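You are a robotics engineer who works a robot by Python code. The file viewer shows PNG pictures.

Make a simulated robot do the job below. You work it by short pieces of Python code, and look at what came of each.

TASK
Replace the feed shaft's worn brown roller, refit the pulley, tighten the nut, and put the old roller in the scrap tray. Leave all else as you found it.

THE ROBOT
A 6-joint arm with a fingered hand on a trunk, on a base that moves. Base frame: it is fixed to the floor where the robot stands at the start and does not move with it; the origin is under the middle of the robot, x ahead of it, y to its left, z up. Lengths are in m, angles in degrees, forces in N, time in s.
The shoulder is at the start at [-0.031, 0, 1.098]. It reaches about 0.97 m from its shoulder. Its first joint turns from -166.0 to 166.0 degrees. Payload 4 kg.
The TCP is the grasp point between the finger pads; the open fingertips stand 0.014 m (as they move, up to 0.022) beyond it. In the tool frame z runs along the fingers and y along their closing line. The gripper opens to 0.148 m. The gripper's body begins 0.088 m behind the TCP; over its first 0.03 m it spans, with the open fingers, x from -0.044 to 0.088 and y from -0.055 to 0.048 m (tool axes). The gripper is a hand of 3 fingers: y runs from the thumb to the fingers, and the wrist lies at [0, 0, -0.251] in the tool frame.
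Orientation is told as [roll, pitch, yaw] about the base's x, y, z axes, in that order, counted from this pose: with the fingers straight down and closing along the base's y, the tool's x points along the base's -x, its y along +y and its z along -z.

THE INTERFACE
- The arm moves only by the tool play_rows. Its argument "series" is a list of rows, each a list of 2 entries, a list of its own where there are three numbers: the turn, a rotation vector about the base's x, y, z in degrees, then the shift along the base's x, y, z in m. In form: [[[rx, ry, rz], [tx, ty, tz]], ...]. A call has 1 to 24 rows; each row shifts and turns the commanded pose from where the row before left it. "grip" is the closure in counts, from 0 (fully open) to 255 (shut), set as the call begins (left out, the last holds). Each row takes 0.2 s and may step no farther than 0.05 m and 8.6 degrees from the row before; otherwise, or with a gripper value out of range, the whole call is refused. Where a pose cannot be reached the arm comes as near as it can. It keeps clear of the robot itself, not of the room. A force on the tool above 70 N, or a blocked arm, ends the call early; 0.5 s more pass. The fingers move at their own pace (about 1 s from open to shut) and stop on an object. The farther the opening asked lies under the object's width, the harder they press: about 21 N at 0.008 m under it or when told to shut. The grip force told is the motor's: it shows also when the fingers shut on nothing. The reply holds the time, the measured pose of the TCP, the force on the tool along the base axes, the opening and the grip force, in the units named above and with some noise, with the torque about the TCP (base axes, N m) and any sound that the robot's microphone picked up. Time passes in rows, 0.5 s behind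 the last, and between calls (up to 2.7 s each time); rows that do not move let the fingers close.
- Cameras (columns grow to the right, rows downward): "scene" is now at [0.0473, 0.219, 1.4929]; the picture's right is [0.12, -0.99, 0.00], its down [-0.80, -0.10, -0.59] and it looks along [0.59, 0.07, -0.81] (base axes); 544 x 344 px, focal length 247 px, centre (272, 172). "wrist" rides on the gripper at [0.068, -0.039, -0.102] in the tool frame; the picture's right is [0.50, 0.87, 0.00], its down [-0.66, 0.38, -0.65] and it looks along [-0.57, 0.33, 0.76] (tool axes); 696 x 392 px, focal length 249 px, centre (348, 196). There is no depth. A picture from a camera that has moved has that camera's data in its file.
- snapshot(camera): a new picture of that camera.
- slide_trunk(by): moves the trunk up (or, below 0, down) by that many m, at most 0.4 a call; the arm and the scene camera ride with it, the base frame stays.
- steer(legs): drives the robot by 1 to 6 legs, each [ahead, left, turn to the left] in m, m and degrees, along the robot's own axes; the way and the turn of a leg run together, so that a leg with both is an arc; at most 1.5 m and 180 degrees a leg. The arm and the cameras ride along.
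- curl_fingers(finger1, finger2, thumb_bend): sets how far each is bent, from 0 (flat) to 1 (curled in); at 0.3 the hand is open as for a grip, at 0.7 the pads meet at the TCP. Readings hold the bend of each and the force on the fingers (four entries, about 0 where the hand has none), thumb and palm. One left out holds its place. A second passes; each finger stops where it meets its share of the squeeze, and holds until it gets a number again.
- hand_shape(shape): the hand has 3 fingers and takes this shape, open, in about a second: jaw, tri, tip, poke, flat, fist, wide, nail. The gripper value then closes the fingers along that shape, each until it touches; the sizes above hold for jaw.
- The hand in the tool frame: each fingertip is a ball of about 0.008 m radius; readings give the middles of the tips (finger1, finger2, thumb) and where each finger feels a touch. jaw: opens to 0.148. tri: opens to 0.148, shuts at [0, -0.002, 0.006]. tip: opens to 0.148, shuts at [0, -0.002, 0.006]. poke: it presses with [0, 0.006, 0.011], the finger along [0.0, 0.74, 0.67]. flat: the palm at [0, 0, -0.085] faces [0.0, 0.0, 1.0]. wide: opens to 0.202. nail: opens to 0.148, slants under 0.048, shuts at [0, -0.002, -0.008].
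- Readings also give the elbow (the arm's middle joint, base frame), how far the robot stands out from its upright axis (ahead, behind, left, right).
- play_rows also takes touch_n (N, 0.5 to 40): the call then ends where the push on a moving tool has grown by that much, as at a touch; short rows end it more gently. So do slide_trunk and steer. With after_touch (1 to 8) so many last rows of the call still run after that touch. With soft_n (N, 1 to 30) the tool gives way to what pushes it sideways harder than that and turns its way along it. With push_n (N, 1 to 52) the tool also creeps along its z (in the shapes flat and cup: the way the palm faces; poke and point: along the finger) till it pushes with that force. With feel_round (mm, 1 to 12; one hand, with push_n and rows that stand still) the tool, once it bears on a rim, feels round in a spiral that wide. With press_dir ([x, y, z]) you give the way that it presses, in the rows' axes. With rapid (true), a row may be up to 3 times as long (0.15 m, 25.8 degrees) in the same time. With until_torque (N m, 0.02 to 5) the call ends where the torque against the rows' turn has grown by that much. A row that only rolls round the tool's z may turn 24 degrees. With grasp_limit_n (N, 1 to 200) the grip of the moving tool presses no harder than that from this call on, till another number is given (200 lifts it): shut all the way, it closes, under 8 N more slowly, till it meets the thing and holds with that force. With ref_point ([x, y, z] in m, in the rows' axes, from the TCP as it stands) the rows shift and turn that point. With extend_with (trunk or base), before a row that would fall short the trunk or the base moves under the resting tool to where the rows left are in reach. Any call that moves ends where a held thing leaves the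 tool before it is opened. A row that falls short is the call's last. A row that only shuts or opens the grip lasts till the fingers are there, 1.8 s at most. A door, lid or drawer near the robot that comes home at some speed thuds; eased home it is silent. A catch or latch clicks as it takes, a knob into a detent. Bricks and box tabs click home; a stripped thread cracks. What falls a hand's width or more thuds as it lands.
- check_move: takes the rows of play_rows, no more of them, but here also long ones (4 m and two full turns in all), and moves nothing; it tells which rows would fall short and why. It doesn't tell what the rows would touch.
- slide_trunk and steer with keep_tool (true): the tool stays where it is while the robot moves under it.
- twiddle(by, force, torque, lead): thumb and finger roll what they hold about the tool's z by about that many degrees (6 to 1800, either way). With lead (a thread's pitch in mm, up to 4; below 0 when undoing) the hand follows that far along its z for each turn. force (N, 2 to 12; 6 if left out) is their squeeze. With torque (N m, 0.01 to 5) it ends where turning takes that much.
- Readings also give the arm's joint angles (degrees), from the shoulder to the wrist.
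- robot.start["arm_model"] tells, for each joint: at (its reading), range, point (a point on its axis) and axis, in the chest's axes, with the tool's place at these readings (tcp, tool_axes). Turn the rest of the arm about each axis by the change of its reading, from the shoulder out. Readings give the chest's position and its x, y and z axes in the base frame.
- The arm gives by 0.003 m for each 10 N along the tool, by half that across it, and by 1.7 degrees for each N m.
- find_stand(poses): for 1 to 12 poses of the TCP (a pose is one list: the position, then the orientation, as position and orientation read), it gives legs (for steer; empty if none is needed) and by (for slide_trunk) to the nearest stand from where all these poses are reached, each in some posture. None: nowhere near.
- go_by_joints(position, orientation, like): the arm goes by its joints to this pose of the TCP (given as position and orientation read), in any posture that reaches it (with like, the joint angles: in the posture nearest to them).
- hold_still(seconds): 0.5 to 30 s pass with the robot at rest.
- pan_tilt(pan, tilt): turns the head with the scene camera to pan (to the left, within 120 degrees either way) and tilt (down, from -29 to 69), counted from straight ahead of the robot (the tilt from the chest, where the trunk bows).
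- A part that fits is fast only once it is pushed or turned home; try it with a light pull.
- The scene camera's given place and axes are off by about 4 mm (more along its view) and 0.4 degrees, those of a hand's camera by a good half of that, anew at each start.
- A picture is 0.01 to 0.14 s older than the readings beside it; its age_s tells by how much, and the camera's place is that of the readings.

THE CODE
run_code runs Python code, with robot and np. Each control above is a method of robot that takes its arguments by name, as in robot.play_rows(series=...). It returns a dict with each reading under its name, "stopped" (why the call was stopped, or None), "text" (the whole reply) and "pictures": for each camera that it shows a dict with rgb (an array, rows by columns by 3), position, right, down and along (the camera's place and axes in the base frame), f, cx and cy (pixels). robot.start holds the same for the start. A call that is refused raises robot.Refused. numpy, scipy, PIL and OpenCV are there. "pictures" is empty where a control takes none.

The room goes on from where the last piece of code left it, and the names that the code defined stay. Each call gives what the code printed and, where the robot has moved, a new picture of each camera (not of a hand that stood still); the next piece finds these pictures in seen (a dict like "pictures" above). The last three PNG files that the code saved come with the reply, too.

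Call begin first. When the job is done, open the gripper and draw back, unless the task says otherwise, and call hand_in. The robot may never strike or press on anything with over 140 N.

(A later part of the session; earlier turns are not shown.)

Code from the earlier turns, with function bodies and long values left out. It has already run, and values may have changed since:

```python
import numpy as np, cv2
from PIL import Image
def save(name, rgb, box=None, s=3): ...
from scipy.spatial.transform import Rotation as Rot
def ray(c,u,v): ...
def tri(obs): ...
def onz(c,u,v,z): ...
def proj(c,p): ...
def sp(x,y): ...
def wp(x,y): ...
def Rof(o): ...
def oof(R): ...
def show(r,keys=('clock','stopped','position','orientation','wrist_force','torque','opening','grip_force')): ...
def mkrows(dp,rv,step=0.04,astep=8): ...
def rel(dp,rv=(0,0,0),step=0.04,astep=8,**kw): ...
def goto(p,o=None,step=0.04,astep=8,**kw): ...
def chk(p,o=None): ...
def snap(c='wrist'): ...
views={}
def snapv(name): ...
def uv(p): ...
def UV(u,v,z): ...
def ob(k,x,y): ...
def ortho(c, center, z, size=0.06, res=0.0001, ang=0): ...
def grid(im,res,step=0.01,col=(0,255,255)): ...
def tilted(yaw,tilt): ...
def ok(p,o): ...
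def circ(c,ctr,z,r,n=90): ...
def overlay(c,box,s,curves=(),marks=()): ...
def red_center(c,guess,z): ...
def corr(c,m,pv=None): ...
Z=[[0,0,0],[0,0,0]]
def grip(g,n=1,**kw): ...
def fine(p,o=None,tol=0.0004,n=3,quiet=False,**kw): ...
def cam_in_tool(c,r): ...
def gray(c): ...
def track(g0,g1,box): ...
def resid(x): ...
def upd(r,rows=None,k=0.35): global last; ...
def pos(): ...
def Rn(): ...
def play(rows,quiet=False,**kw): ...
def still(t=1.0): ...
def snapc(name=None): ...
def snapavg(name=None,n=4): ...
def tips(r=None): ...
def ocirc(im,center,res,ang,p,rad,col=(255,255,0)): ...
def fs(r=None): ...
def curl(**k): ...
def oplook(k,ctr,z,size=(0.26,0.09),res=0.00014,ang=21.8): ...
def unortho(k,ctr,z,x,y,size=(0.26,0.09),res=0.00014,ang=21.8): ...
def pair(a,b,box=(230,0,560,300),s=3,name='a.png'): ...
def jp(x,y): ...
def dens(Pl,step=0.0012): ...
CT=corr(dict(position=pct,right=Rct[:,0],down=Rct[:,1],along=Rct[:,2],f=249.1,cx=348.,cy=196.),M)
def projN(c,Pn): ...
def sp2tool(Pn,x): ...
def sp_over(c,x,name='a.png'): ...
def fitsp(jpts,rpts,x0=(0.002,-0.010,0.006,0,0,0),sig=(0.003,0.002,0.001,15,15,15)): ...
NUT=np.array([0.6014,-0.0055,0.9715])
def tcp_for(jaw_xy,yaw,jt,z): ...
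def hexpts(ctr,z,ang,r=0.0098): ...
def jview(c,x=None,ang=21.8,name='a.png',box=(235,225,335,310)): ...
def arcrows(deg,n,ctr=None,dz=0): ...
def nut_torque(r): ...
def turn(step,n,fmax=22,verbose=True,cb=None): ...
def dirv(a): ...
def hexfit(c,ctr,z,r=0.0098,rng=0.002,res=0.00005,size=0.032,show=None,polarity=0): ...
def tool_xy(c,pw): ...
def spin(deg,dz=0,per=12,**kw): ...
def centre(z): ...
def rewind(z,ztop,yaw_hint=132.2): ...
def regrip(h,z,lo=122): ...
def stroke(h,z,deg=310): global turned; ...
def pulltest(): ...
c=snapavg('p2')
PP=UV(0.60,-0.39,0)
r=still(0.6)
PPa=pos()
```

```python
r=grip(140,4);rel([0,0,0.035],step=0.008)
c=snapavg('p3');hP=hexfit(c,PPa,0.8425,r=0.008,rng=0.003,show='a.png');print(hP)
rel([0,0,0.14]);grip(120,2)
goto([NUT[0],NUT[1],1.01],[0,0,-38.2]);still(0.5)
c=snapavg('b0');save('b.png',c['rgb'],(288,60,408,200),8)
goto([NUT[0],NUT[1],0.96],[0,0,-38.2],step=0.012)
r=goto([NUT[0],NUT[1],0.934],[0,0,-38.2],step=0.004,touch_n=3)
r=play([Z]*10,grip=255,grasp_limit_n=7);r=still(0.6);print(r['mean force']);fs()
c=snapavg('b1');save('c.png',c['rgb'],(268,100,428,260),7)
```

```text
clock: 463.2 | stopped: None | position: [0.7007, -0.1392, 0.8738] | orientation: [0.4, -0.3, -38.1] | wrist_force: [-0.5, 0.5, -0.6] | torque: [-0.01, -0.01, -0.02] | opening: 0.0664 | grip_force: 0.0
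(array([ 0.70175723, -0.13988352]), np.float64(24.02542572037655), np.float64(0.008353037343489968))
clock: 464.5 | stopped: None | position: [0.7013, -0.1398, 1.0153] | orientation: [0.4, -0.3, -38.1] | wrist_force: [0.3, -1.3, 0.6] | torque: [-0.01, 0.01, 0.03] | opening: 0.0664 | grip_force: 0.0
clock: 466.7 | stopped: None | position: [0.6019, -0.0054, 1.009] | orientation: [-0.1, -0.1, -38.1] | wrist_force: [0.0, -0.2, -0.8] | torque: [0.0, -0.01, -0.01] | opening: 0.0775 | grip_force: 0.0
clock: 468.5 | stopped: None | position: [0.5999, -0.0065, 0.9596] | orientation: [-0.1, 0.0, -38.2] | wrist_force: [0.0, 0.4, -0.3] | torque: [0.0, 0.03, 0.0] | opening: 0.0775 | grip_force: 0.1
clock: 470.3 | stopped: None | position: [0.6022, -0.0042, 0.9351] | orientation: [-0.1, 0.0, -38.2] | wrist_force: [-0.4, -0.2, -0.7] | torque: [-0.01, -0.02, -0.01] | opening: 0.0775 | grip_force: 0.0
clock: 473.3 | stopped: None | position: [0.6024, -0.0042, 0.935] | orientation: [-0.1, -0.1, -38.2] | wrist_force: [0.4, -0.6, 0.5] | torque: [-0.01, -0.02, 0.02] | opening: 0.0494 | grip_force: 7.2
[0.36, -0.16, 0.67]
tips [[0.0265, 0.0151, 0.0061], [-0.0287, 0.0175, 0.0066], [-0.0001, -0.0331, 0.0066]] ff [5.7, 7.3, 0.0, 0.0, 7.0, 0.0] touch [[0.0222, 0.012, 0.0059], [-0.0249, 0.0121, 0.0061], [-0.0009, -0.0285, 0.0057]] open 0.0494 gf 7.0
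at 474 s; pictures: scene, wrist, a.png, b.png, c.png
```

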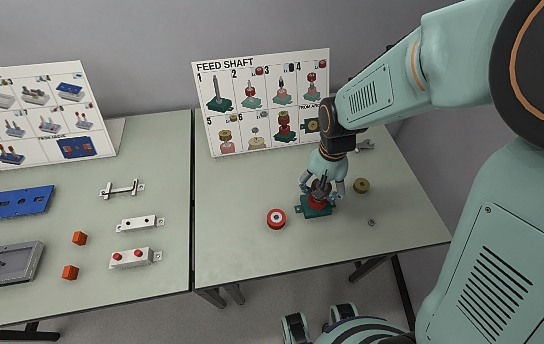

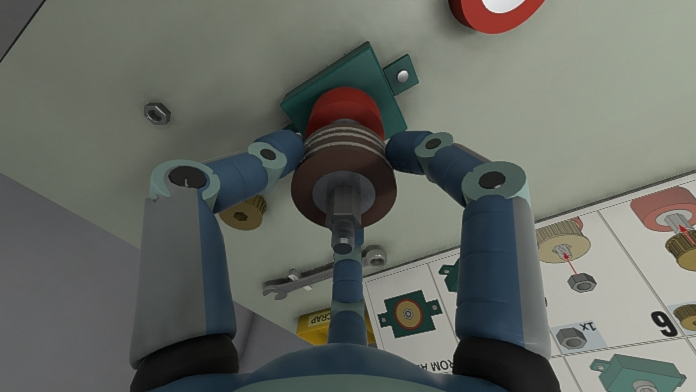

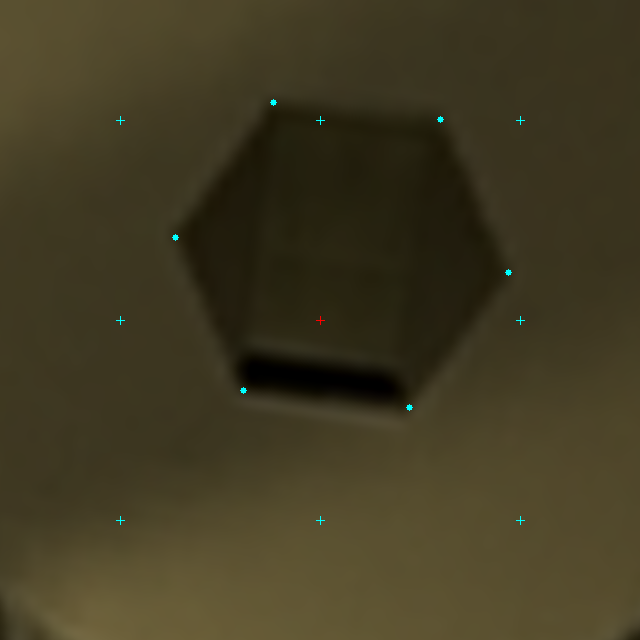

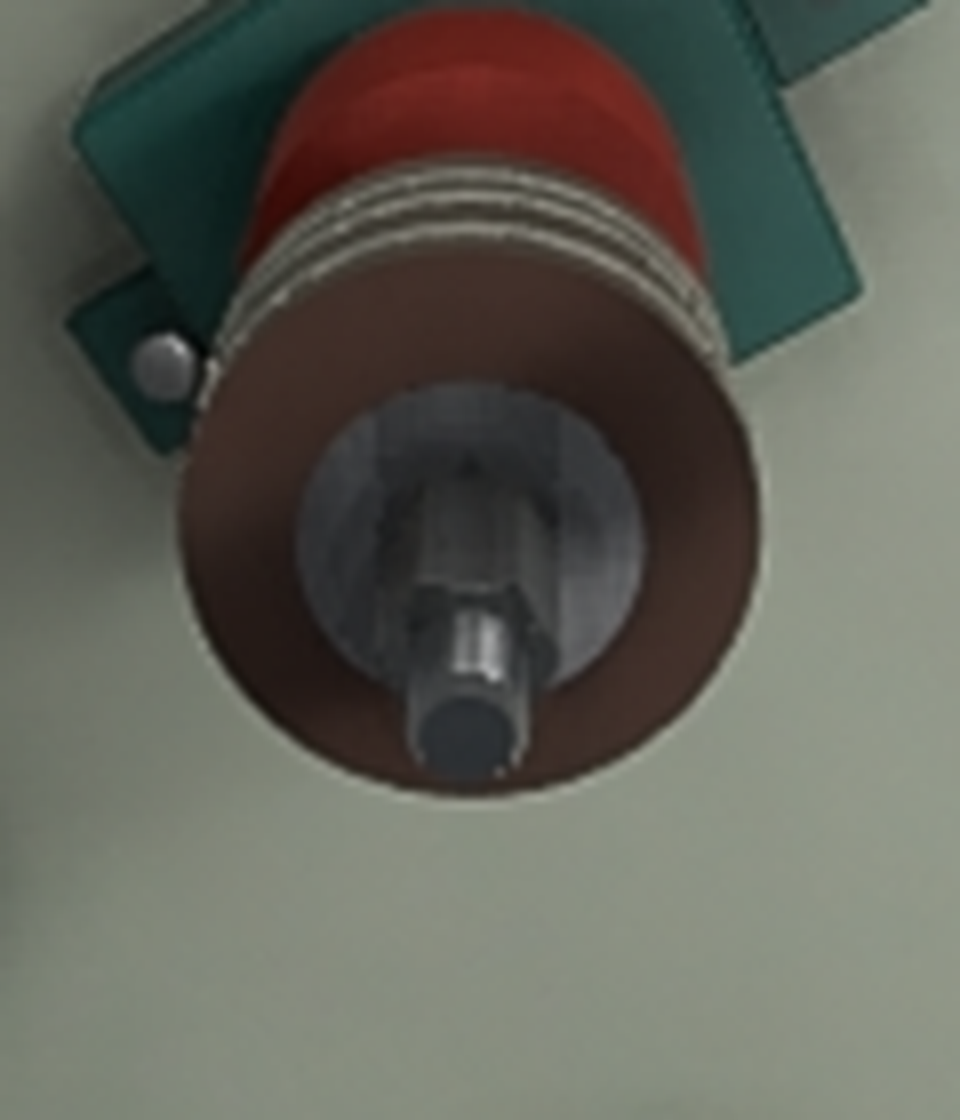

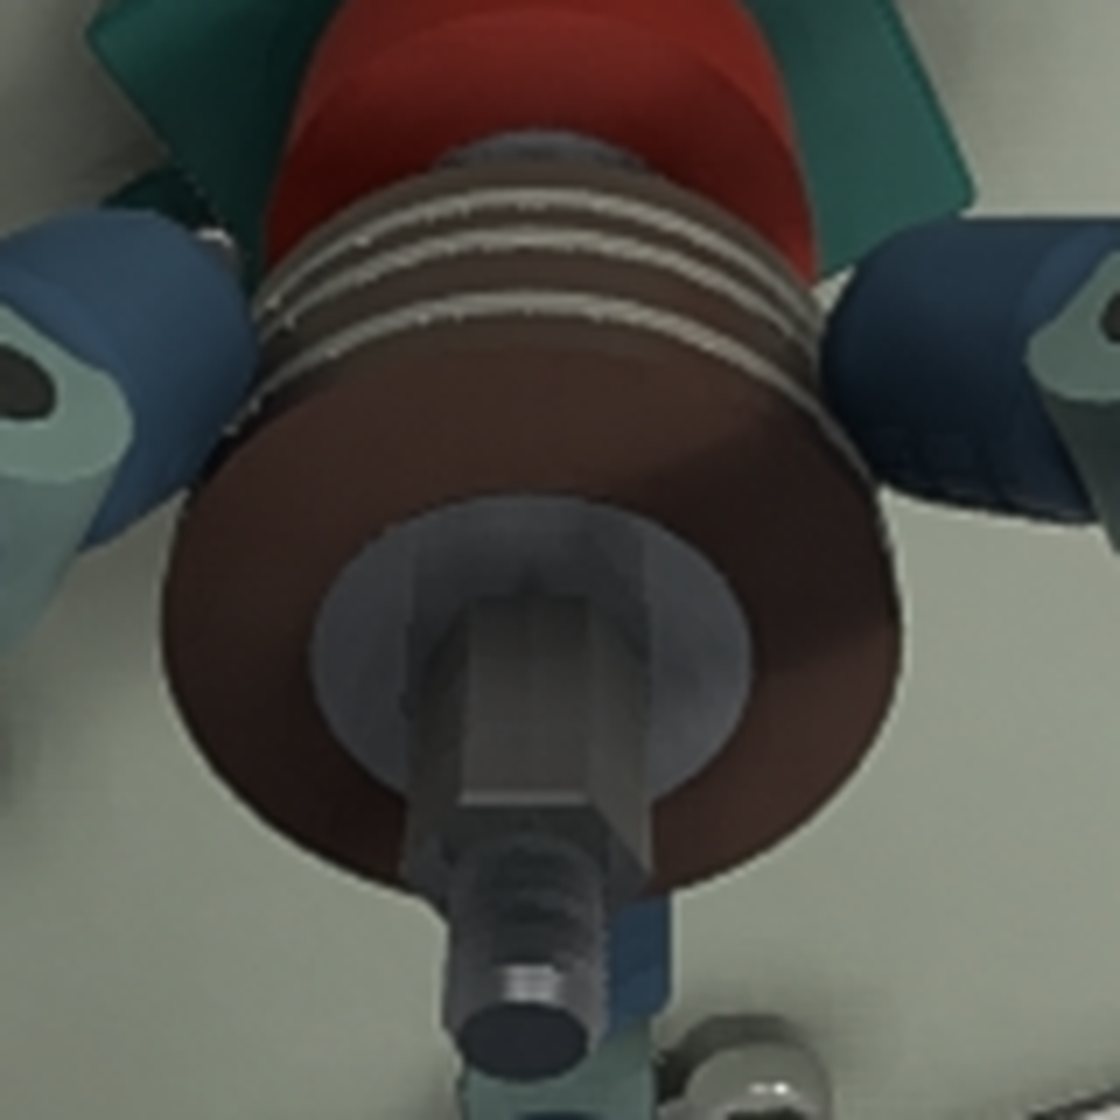

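```python
for i in range(7):
    r=play([[[0,0,0],[0,0,0.004]]]*3+[Z]*2,quiet=True,touch_n=7);print(r['position'],r['mean force'] if 'mean force' in r else r['wrist_force'],r['finger forces'][:5],r['stopped'] or '')
    if r['stopped']:break
c=snapavg('b2');save('a.png',c['rgb'],(268,60,428,240),6)
```

```text
[0.6007, -0.0045, 0.9449] [-0.28, 0.08, -1.12] [5.2, 7.4, 0.0, 0.1, 7.5] 
[0.6019, -0.0048, 0.9578] [0.08, -0.39, -0.56] [5.3, 7.5, 0.0, 0.0, 7.5] 
[0.6019, -0.0045, 0.9689] [0.02, 0.41, -1.26] [5.3, 7.5, 0.1, 0.0, 7.4] 
[0.6016, -0.0037, 0.982] [0.15, 0.03, -0.95] [5.3, 7.3, 0.1, 0.1, 7.5] 
[0.6014, -0.004, 0.9929] [0.17, -0.25, -0.45] [5.3, 7.1, 0.0, 0.0, 7.9] 
[0.6011, -0.005, 1.0062] [0.18, -0.08, -0.46] [5.2, 7.2, 0.0, 0.0, 7.7] 
[0.6001, -0.0039, 1.019] [-0.27, -0.27, -0.77] [5.0, 7.1, 0.0, 0.0, 7.6]
at 483 s; pictures: scene, wrist, a.png
```

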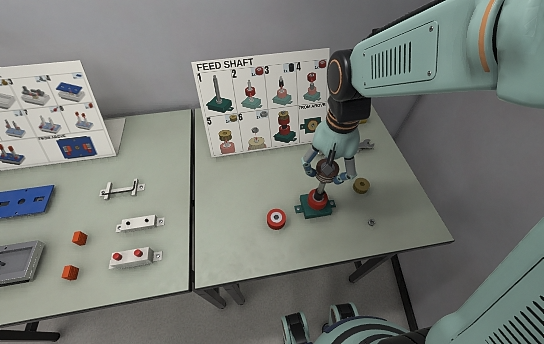

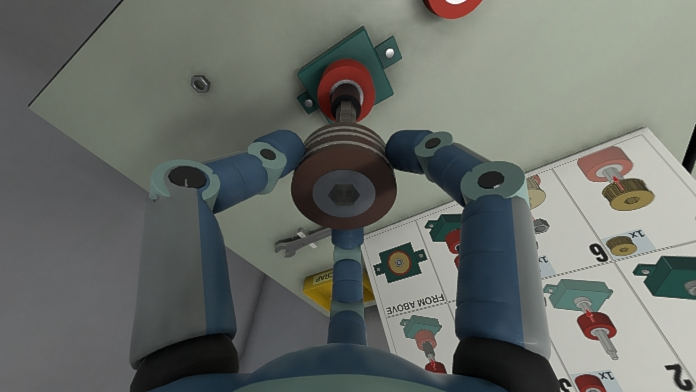

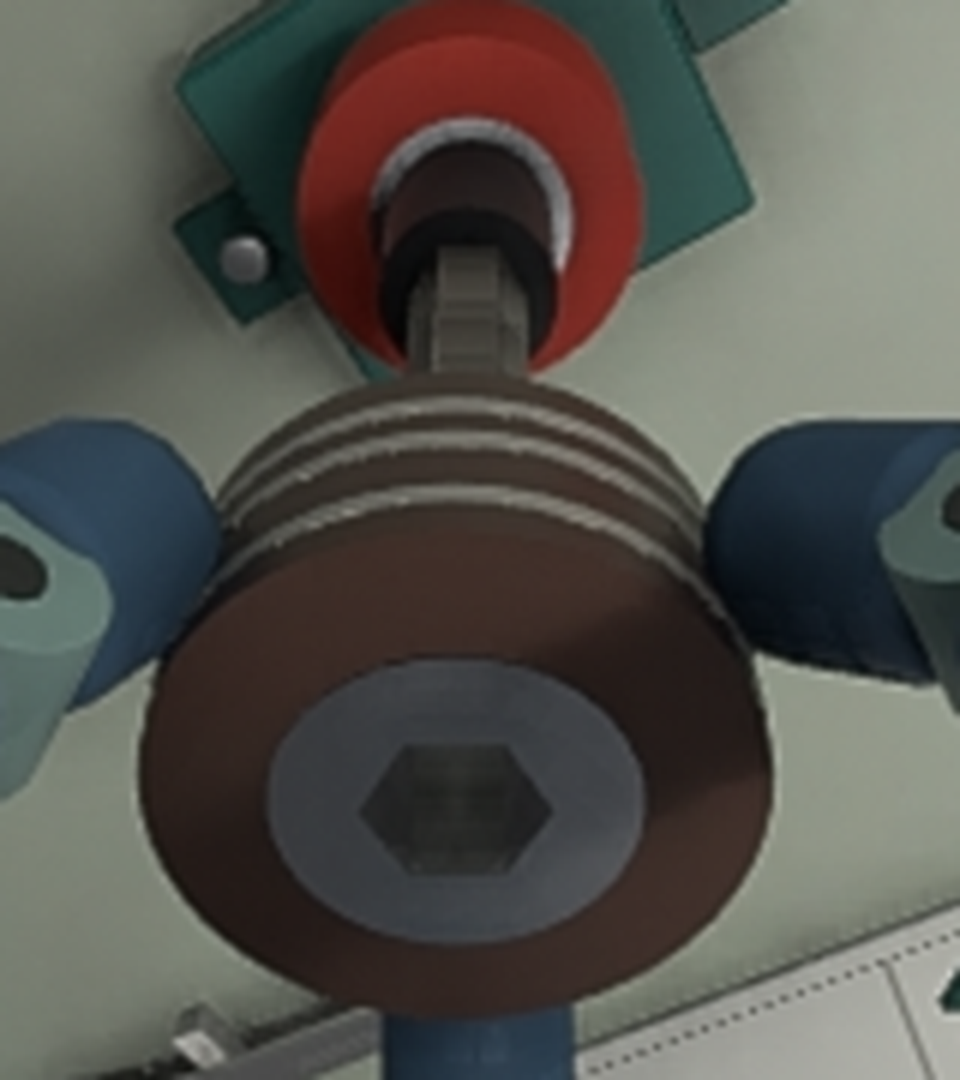

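```python
BP=UV(0.61,-0.495,0)
goto(BP+[0,0,1.02],[0,0,-38.2],step=0.025)
goto(BP+[0,0,0.86],[0,0,-38.2],step=0.02)
r=goto(BP+[0,0,0.832],[0,0,-38.2],step=0.0015,touch_n=2.0);r=still(0.6);print(r['mean force'],r['position'])
BPa=pos()
if r['mean force'][2]>-0.4:
    r=grip(120,4);rel([0,0,0.04],step=0.008);c=snapavg('b3')
```

```text
clock: 485.5 | stopped: None | position: [0.7508, -0.233, 1.0194] | orientation: [0.0, 0.2, -38.6] | wrist_force: [0.2, 0.0, -1.9] | torque: [-0.02, -0.02, -0.01] | opening: 0.0492 | grip_force: 6.6
clock: 487.5 | stopped: None | position: [0.7497, -0.2314, 0.8599] | orientation: [-0.1, 0.1, -38.6] | wrist_force: [0.9, 0.0, -0.3] | torque: [-0.02, 0.01, 0.04] | opening: 0.0492 | grip_force: 7.4
clock: 491.0 | stopped: stopped in row 15: the force on the tool changed by as much as was asked; the commanded pose now lies on the row's line, as far along as the tool got | position: [0.7491, -0.2327, 0.8404] | orientation: [-0.2, 0.0, -38.1] | wrist_force: [-0.4, 0.3, 0.1] | torque: [-0.03, 0.01, 0.02] | opening: 0.0499 | grip_force: 6.3
[0.0, 0.33, 0.43] [0.7491, -0.2327, 0.8404]
clock: 494.6 | stopped: None | position: [0.7482, -0.2317, 0.8813] | orientation: [-0.1, 0.0, -38.1] | wrist_force: [-0.6, 0.3, 0.9] | torque: [0.01, 0.01, -0.01] | opening: 0.0784 | grip_force: 0.2
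at 495 s; pictures: scene, wrist
```

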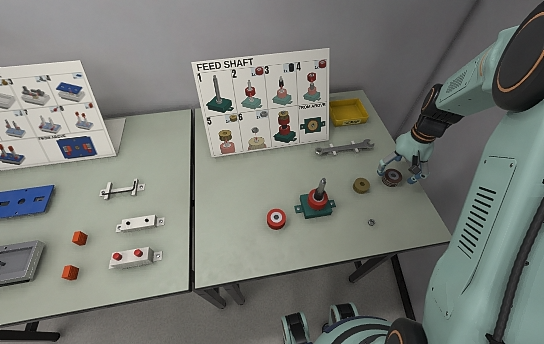

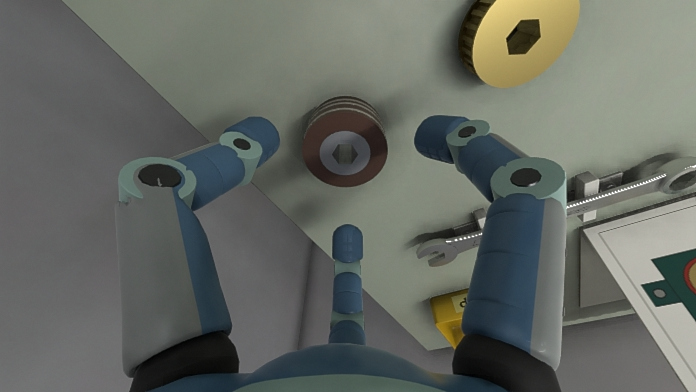

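```python
rel([0,0,0.14])
goto([NUT[0],NUT[1],1.01],[0,0,-38.2]);still(0.5)
c=snapavg('s0');Image.fromarray(grid(ortho(c,NUT,0.9625,0.032,0.00005,0),0.00005)).save('a.png')
RO=np.array([0.5316,0.1002,0])
goto(RO+[0,0,1.01],[0,0,-26]);goto(RO+[0,0,0.875],[0,0,-26],step=0.02);still(0.5)
c=snapavg('ro0');hR=hexfit(c,RO,0.8488,r=0.0081,rng=0.002,show='b.png');print(hR, pos()+tool_xy(c,np.r_[hR[0],0.8488]))
```

```text
clock: 495.9 | stopped: None | position: [0.7489, -0.2338, 1.0206] | orientation: [-0.1, 0.0, -38.1] | wrist_force: [-0.4, 0.0, -0.2] | torque: [0.0, 0.02, 0.01] | opening: 0.0784 | grip_force: 0.0
clock: 497.7 | stopped: None | position: [0.6008, -0.0061, 1.0114] | orientation: [-0.2, -0.1, -38.1] | wrist_force: [-0.6, -0.2, 0.2] | torque: [0.01, -0.02, 0.0] | opening: 0.0784 | grip_force: 0.0
clock: 499.4 | stopped: None | position: [0.5303, 0.1008, 1.0098] | orientation: [-0.1, 0.1, -26.1] | wrist_force: [-0.3, -0.5, 0.1] | torque: [0.01, 0.02, 0.02] | opening: 0.0784 | grip_force: 0.1
clock: 501.3 | stopped: None | position: [0.5329, 0.0997, 0.8731] | orientation: [0.2, 0.1, -26.0] | wrist_force: [-0.1, -0.2, 0.0] | torque: [-0.01, -0.04, 0.0] | opening: 0.0784 | grip_force: 0.1
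(array([0.531976  , 0.09914056]), np.float64(35.67545793237237), np.float64(0.00834938121530124)) [0.53268956 0.0993839  0.8488    ]
at 502 s; pictures: scene, wrist, a.png, b.png
```

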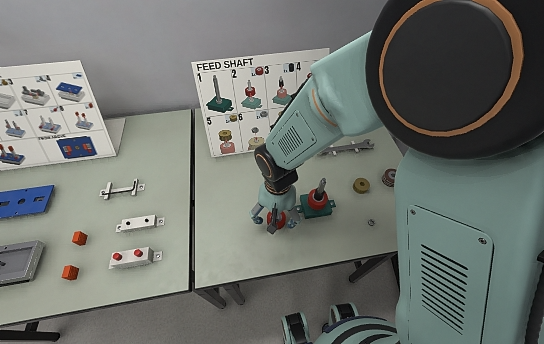

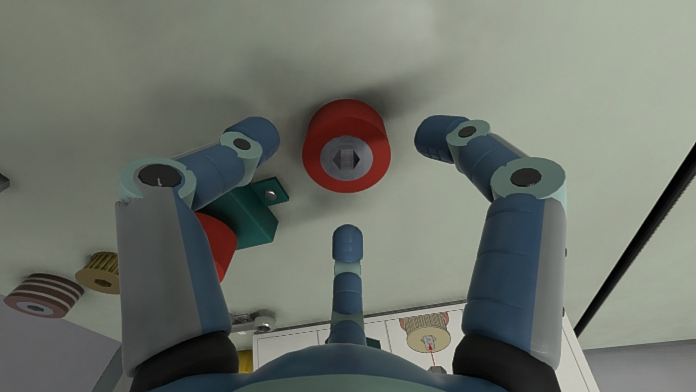

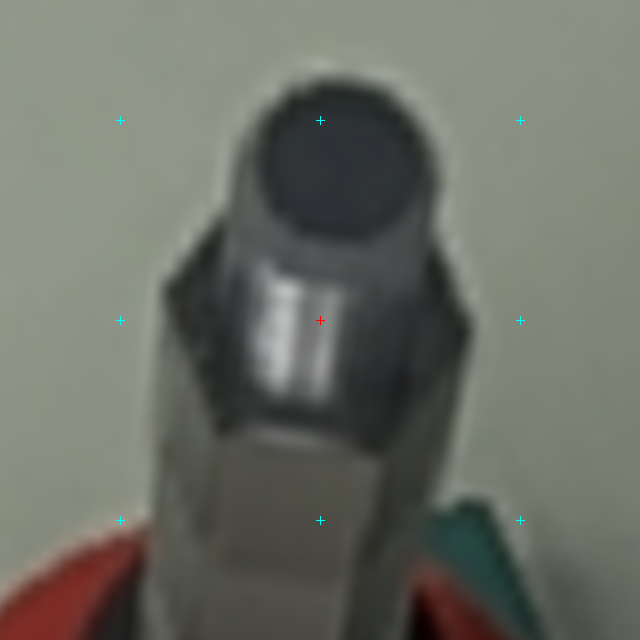

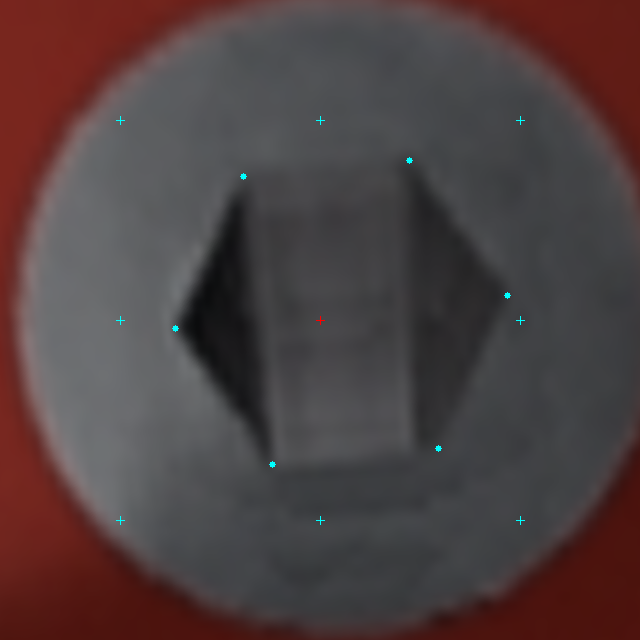

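```python
goto([0.5323,0.0993,0.86],[0,0,-24.3],step=0.008)
r=goto([0.5323,0.0993,0.8405],[0,0,-24.3],step=0.004,touch_n=3)
r=play([Z]*10,grip=255,grasp_limit_n=7);r=still(0.5);print(r['mean force']);fs()
zg=pos()[2];print(zg)
r=grip(255,3,grasp_limit_n=10)
rel([0,0,0.012],step=0.003);rel([0,0,0.16],step=0.025);fs()
goto([NUT[0],NUT[1],1.012],[0,0,-38.2],step=0.015,astep=3);still(0.6);fs()
c=snapavg('ro1')
def held(c,ztool,r=0.0082,show=None):
    cw=dict(CT);R=Rof([0,0,0]);cw={k:(R@CT[k] if k in('position','right','down','along') else CT[k]) for k in CT};cw['rgb']=c['rgb']
    h=hexfit(cw,[0,0],-ztool,r=r,rng=0.003,show=show)
    return h  # offset (x,y) and angle for a hand at yaw 0
print(held(c,-0.0083,show='a.png'), held(views['b2'],-0.0075),held(views['p2'],-0.0035))
save('b.png',c['rgb'],(268,60,428,240),6)
```

```text
clock: 502.4 | stopped: None | position: [0.5333, 0.101, 0.859] | orientation: [0.2, 0.1, -24.3] | wrist_force: [0.4, 0.0, 0.2] | torque: [-0.01, 0.01, 0.0] | opening: 0.0784 | grip_force: 0.0
clock: 503.8 | stopped: None | position: [0.5325, 0.1006, 0.8419] | orientation: [0.3, 0.1, -24.3] | wrist_force: [0.8, 0.1, -0.3] | torque: [-0.01, 0.03, 0.0] | opening: 0.0784 | grip_force: 0.1
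clock: 507.4 | stopped: None | position: [0.5323, 0.1003, 0.8415] | orientation: [0.2, 0.0, -24.3] | wrist_force: [-1.3, -0.5, -0.4] | torque: [-0.01, 0.0, -0.01] | opening: 0.05 | grip_force: 6.9
[-0.08, -0.55, 0.05]
tips [[0.0289, 0.0174, 0.0051], [-0.0288, 0.0166, 0.0055], [-0.0001, -0.0314, 0.0052]] ff [6.7, 6.4, 0.0, 0.0, 5.9, 0.0] touch [[0.0242, 0.0149, 0.0043], [-0.0228, 0.0156, 0.0046], [0.0, -0.0263, 0.0062]] open 0.05 gf 7.6
0.8410869000000001
clock: 509.7 | stopped: None | position: [0.5323, 0.0997, 0.8548] | orientation: [0.3, 0.0, -24.3] | wrist_force: [0.1, 0.4, -0.8] | torque: [0.01, 0.01, -0.04] | opening: 0.049 | grip_force: 10.4
clock: 511.5 | stopped: None | position: [0.5312, 0.0995, 1.0144] | orientation: [0.3, 0.0, -24.3] | wrist_force: [0.0, -0.5, -0.2] | torque: [0.0, 0.01, -0.01] | opening: 0.0488 | grip_force: 10.1
tips [[0.0278, 0.0176, 0.006], [-0.028, 0.0178, 0.005], [-0.0002, -0.03, 0.0063]] ff [9.9, 9.8, 0.0, 0.0, 7.4, 0.0] touch [[0.0233, 0.0162, 0.0057], [-0.0239, 0.0157, 0.0044], [0.0, -0.0242, 0.0061]] open 0.0488 gf 10.1
clock: 513.8 | stopped: None | position: [0.6022, -0.0052, 1.0111] | orientation: [-0.3, -0.1, -38.0] | wrist_force: [-0.8, -0.9, -0.8] | torque: [0.01, 0.0, 0.0] | opening: 0.0487 | grip_force: 10.0
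tips [[0.0273, 0.0193, 0.0062], [-0.0298, 0.0178, 0.0048], [0.001, -0.0284, 0.006]] ff [9.3, 10.0, 0.0, 0.1, 7.0, 0.0] touch [[0.023, 0.017, 0.0055], [-0.0236, 0.0159, 0.0044], [0.0, -0.0233, 0.006]] open 0.0487 gf 9.7
(array([-0.00055355,  0.00271082]), np.float64(59.6097151002821), np.float64(0.008179730751033678)) (array([ 0.00145884, -0.00112828]), np.float64(0.29415285842774247), np.float64(0.008323496263911686)) (array([ 0.0008549 , -0.00025451]), np.float64(0.7998134852680623), np.float64(0.008312264188139483))
at 514 s; pictures: scene, wrist, a.png, b.png
```

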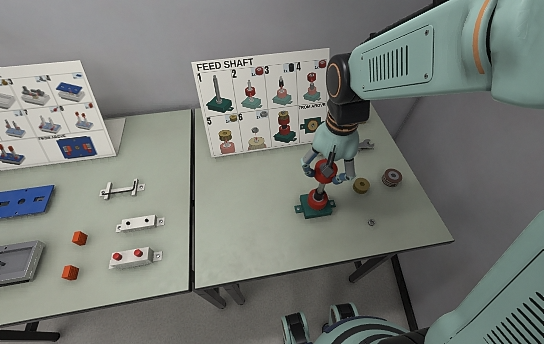

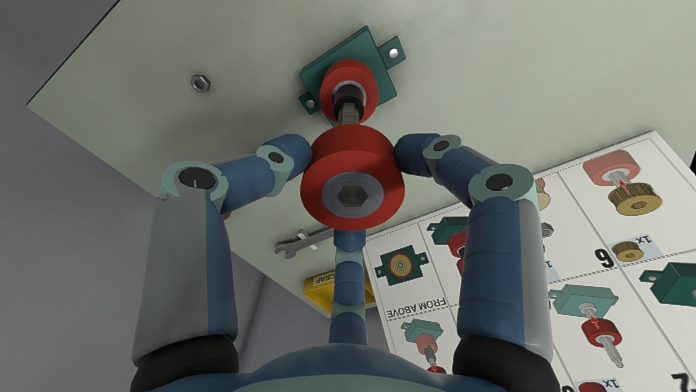

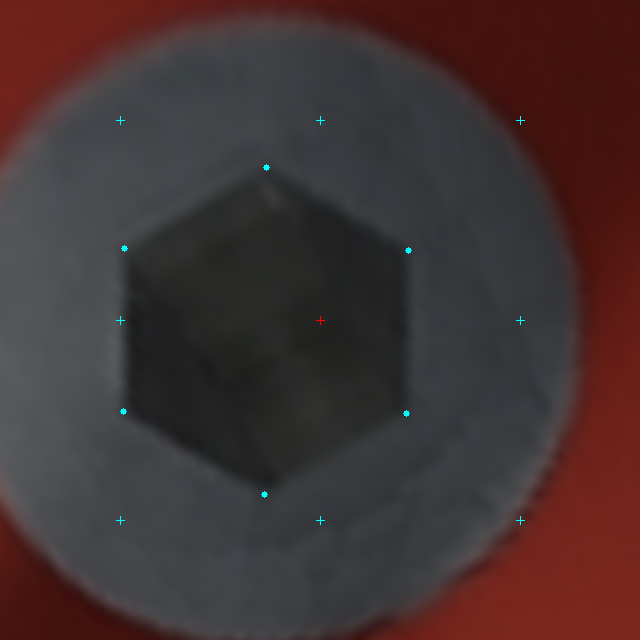

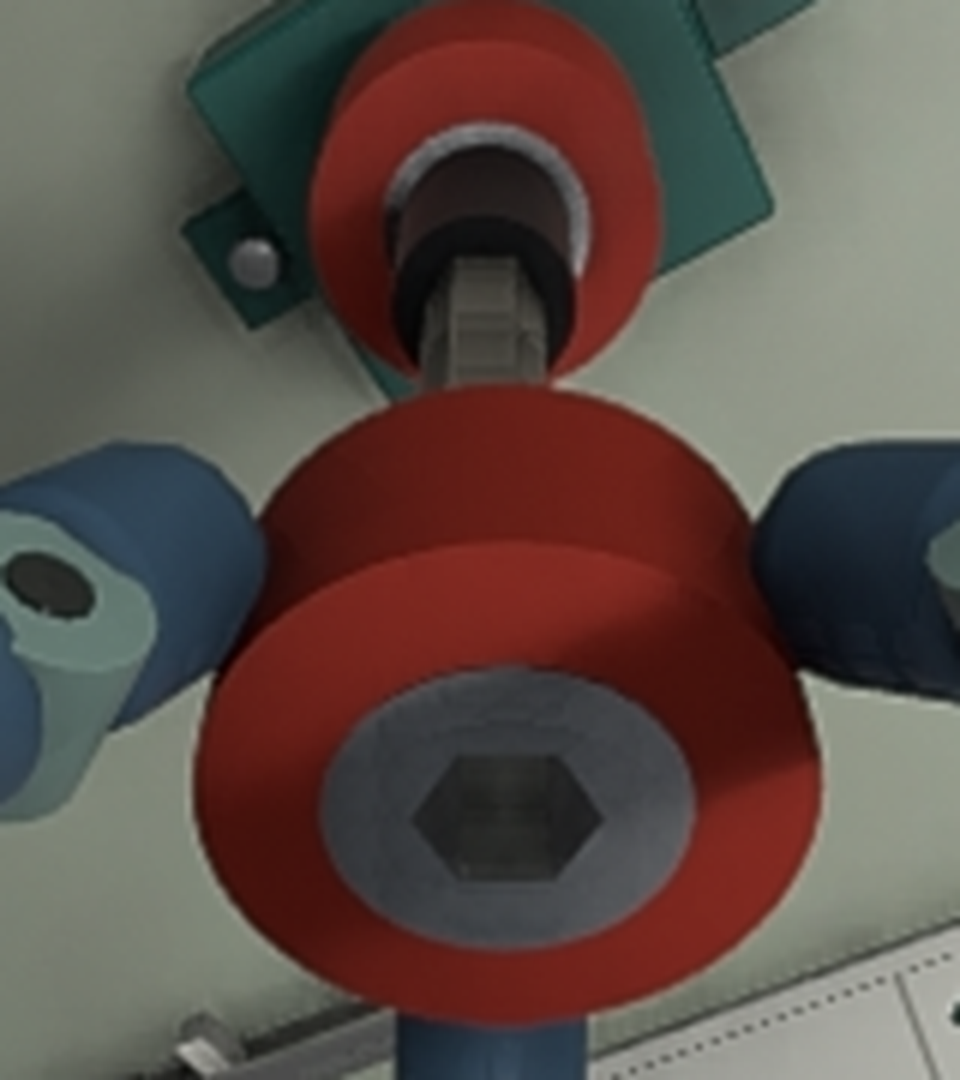

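```python
r=grip(255,3,grasp_limit_n=7);fs()
for i in range(2):
    r=still(1.0);fs();c=snapavg('ro2',2);hh=held(c,-0.0078);print(hh)
```

```text
tips [[0.0273, 0.0193, 0.0062], [-0.0279, 0.0184, 0.0058], [-0.0001, -0.03, 0.0067]] ff [6.8, 6.7, 0.0, 0.0, 4.2, 0.1] touch [[0.0243, 0.0153, 0.0065], [-0.0229, 0.0169, 0.006], [0.0003, -0.0237, 0.0057]] open 0.0491 gf 7.4
tips [[0.0273, 0.0193, 0.0062], [-0.0279, 0.0184, 0.0058], [-0.0001, -0.03, 0.0067]] ff [6.8, 6.7, 0.0, 0.1, 4.1, 0.0] touch [[0.0237, 0.0164, 0.0059], [-0.023, 0.0171, 0.0059], [-0.0001, -0.0244, 0.0058]] open 0.0488 gf 6.9
(array([-0.00066323,  0.00271333]), np.float64(0.8149545178493267), np.float64(0.008170079949385406))
tips [[0.0273, 0.0193, 0.0062], [-0.0279, 0.0184, 0.0058], [-0.0001, -0.03, 0.0067]] ff [6.9, 6.8, 0.1, 0.0, 4.1, 0.1] touch [[0.0241, 0.0155, 0.0059], [-0.0227, 0.0169, 0.006], [-0.0004, -0.0244, 0.0063]] open 0.0488 gf 7.0
(array([-0.00066151,  0.0027152 ]), np.float64(0.8432259084473809), np.float64(0.008171183479806186))
at 517 s; pictures: scene, wrist
```

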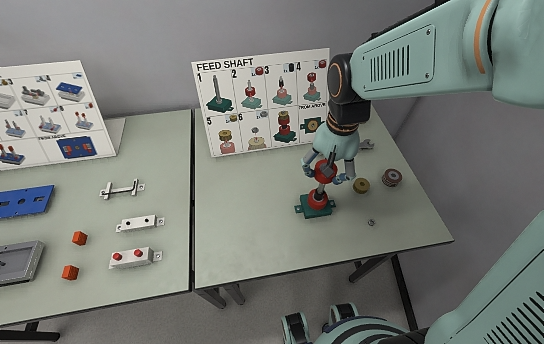

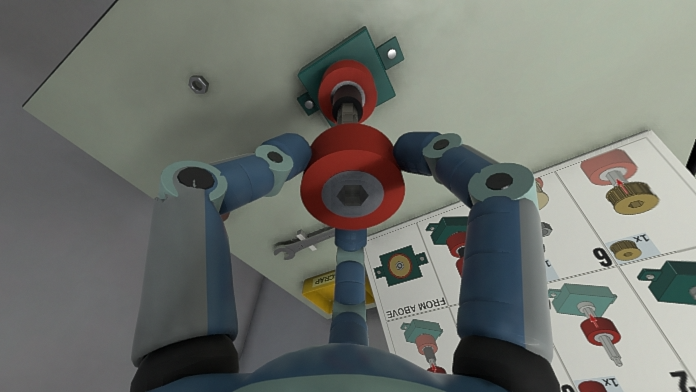

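```python
def rot2(v,a): return Rot.from_rotvec([0,0,a],degrees=True).apply([v[0],v[1],0])
YW=-38.6
t=NUT-rot2([-0.0005,0.0027],YW)
goto([t[0],t[1],1.002],[0,0,YW],step=0.003);still(0.5)
r=goto([t[0],t[1],0.972],[0,0,YW],step=0.0015,touch_n=2.5);r=still(0.6);print(r['mean force'],r['position']);fs()
c=snapavg('ro3');save('a.png',c['rgb'],(268,60,428,240),6)
```

```text
clock: 518.3 | stopped: None | position: [0.6004, -0.0084, 1.0026] | orientation: [-0.1, 0.1, -38.4] | wrist_force: [-0.9, 0.5, -0.6] | torque: [0.02, 0.01, 0.03] | opening: 0.0488 | grip_force: 7.3
clock: 523.0 | stopped: stopped in row 19: the force on the tool changed by as much as was asked; the commanded pose now lies on the row's line, as far along as the tool got | position: [0.599, -0.0077, 0.9786] | orientation: [0.0, 0.1, -38.4] | wrist_force: [0.7, 0.2, 0.5] | torque: [0.03, -0.01, 0.0] | opening: 0.0489 | grip_force: 7.1
[0.49, 0.46, 0.26] [0.599, -0.0077, 0.9786]
tips [[0.0273, 0.0193, 0.0062], [-0.0282, 0.019, 0.0044], [-0.0001, -0.03, 0.0067]] ff [6.5, 7.2, 0.0, 0.0, 3.5, 0.0] touch [[0.0238, 0.0155, 0.0056], [-0.0227, 0.0158, 0.0049], [-0.0003, -0.0251, 0.006]] open 0.0489 gf 6.6
at 524 s; pictures: scene, wrist, a.png
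```

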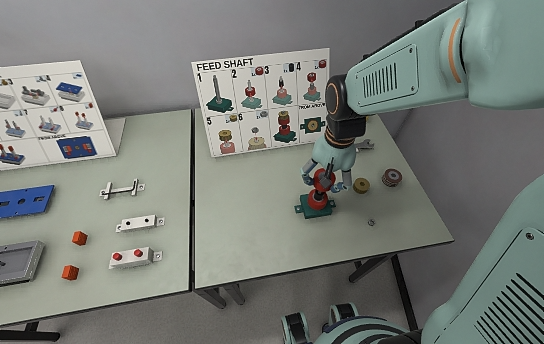

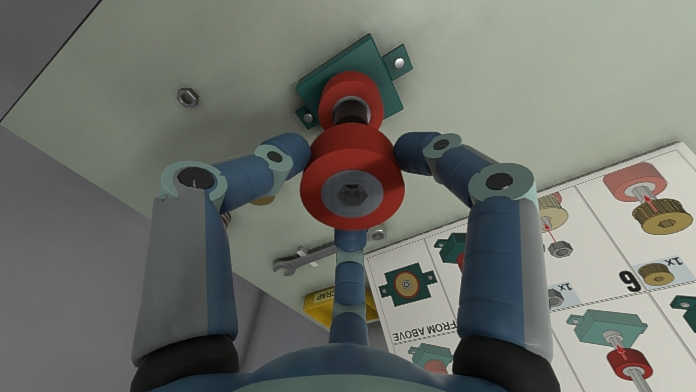

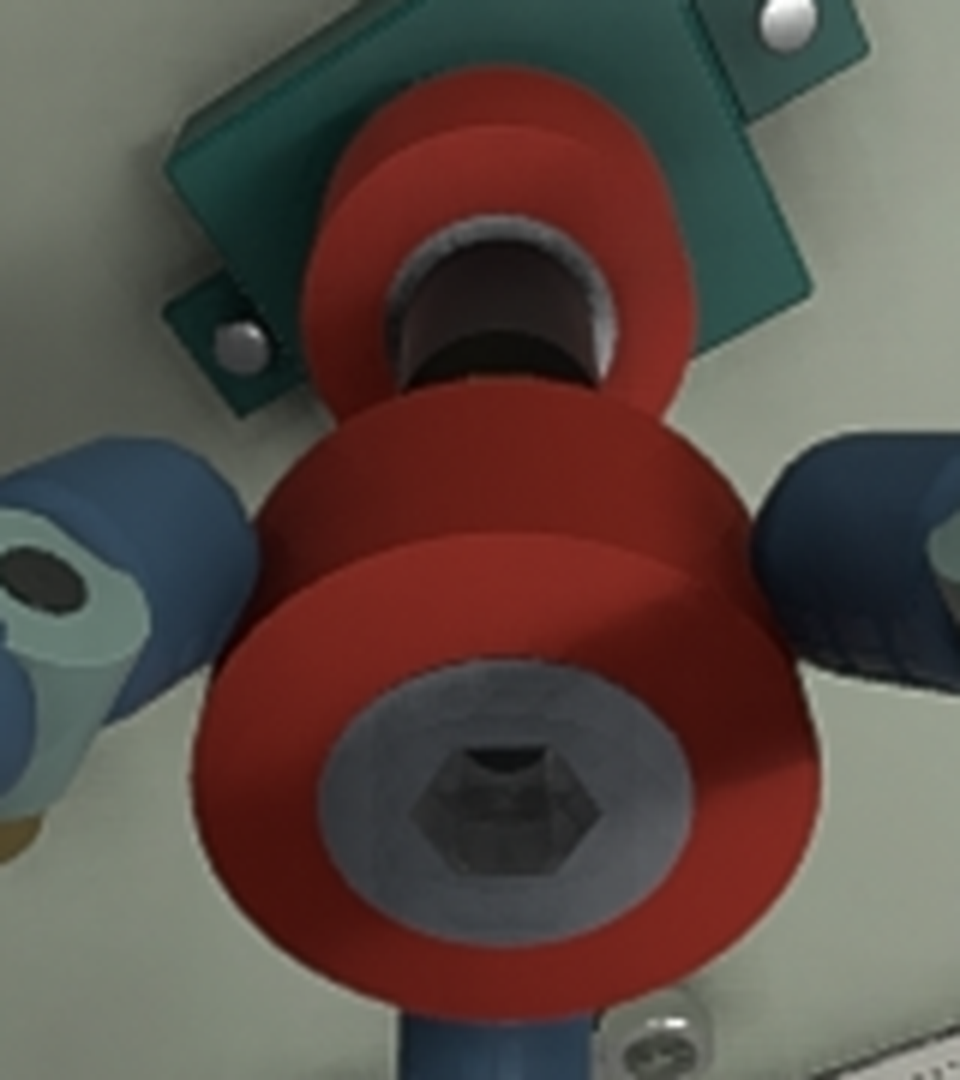

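```python
for i in range(6):
    r=play([[[0,0,0],[0,0,-0.001]]]+[Z]*3,quiet=True);print(r['position'],r['mean force'],r['torque'],r['finger forces'][:5])
    if r['mean force'][2]>3.5:break
c=snapavg('ro4');save('a.png',c['rgb'],(268,60,428,240),6)
```

```text
[0.5989, -0.0076, 0.9782] [1.53, 0.77, 0.99] [0.0, -0.04, -0.02] [6.4, 7.2, 0.0, 0.1, 3.2]
[0.6006, -0.0088, 0.9777] [0.58, 0.5, -0.76] [-0.01, -0.03, 0.02] [6.3, 6.7, 0.0, 0.0, 3.4]
[0.5999, -0.0084, 0.976] [1.87, 0.61, 0.88] [-0.01, -0.06, -0.02] [6.3, 7.6, 0.0, 0.1, 3.0]
[0.5996, -0.0081, 0.9752] [1.47, 0.45, -0.43] [-0.01, -0.03, 0.0] [6.6, 7.3, 0.0, 0.0, 3.9]
[0.6004, -0.0077, 0.9736] [0.54, 0.34, -0.4] [0.01, 0.03, -0.01] [6.6, 6.9, 0.0, 0.0, 3.9]
[0.6002, -0.008, 0.9737] [2.08, 0.47, 0.43] [0.04, -0.05, -0.02] [6.5, 7.7, 0.0, 0.0, 3.5]
at 529 s; pictures: scene, wrist, a.png
```

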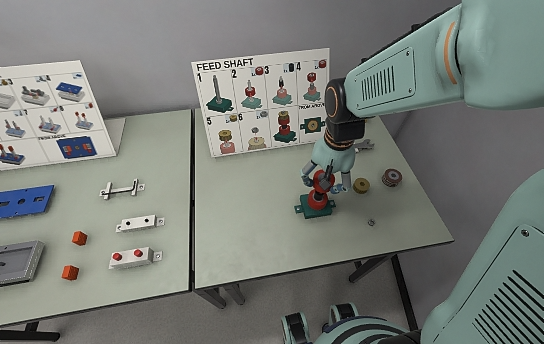

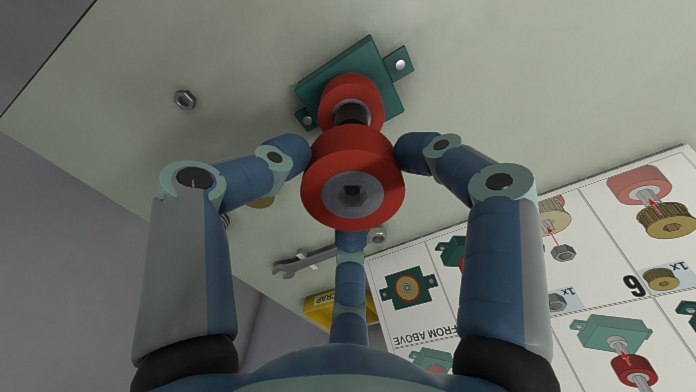

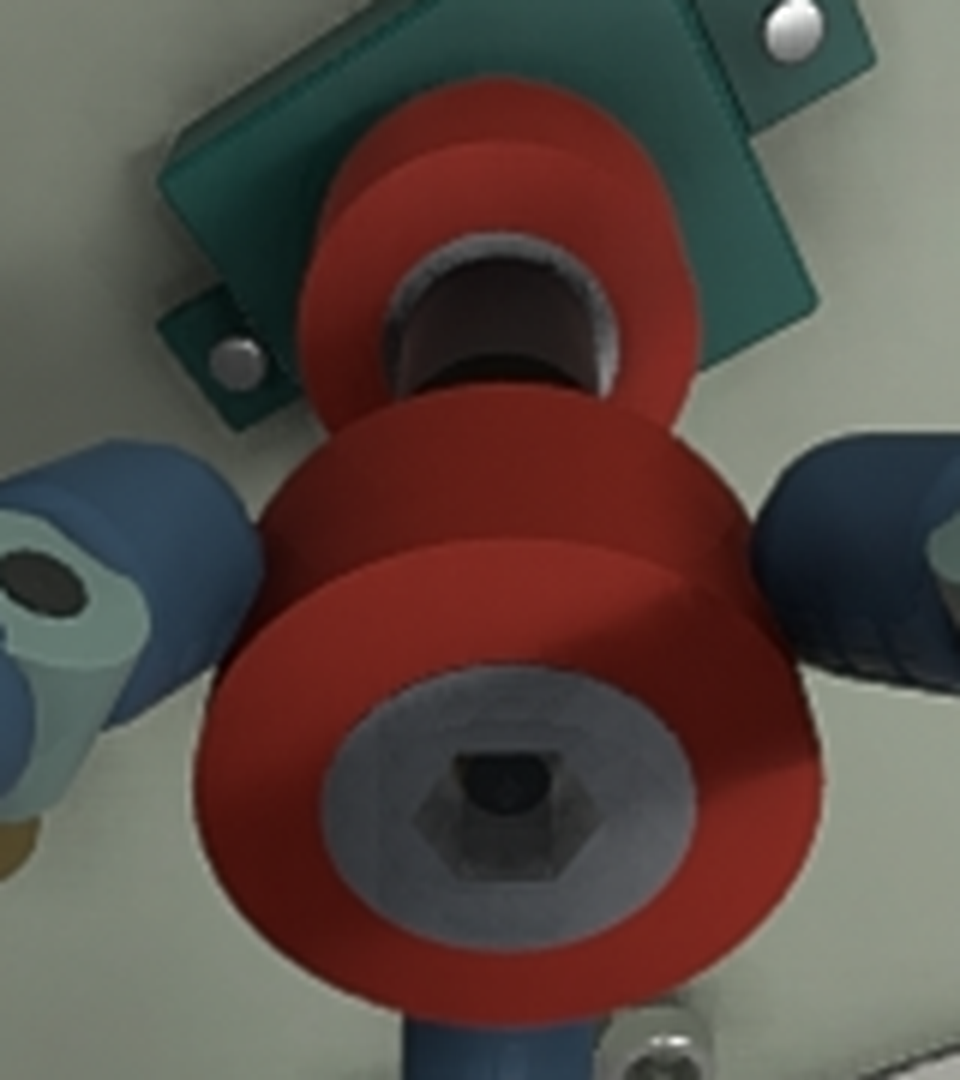

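```python
play([[[0,0,0],[0.001,0.0004,0]]],quiet=True)
for i in range(9):
    r=play([[[0,0,0],[0,0,-0.0025]]]*2+[Z]*3,quiet=True,touch_n=5);f=r.get('mean force') or r['wrist_force'];print(r['position'],f,r['finger forces'][:5],r['stopped'] or '')
    if f[2]>2.5 or r['stopped']:break
    lat=np.clip(np.array([f[0],f[1],0])*0.0004,-0.0006,0.0006)
    if np.linalg.norm(f[:2])>0.8: play([[[0,0,0],lat.tolist()]],quiet=True)
c=snapavg('ro5');pair(views['b1'],c,(268,80,428,260),6)
```

```text
[0.6001, -0.0071, 0.9671] [0.39, -0.05, -0.95] [6.5, 6.6, 0.0, 0.0, 4.0] 
[0.5995, -0.0086, 0.9633] [0.1, 0.34, -0.97] [6.3, 6.4, 0.1, 0.0, 4.1] 
[0.601, -0.0083, 0.9561] [-0.03, 0.12, -1.37] [6.3, 6.5, 0.1, 0.1, 4.2] 
[0.6006, -0.0073, 0.9519] [0.3, -0.83, -0.75] [6.4, 6.5, 0.1, 0.0, 4.1] 
[0.6001, -0.0061, 0.948] [0.51, -0.08, -1.54] [6.7, 6.4, 0.1, 0.1, 3.9] 
[0.6008, -0.0077, 0.9418] [-0.06, 0.67, -0.41] [6.5, 6.4, 0.1, 0.0, 4.0] 
[0.6014, -0.0081, 0.9381] [0.27, 0.45, -1.07] [6.3, 6.2, 0.0, 0.0, 3.9] 
[0.5999, -0.0069, 0.9336] [1.07, 0.38, 2.39] [6.1, 6.5, 0.0, 0.0, 4.2] 
[0.6002, -0.0072, 0.9334] [-0.6, 1.0, -0.7] [6.3, 6.3, 0.0, 0.0, 4.6] stopped in row 3: the force on the tool changed by as much as was asked; the commanded pose now lies on the row's line, as far along as the tool got
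at 541 s; pictures: scene, wrist, a.png
```

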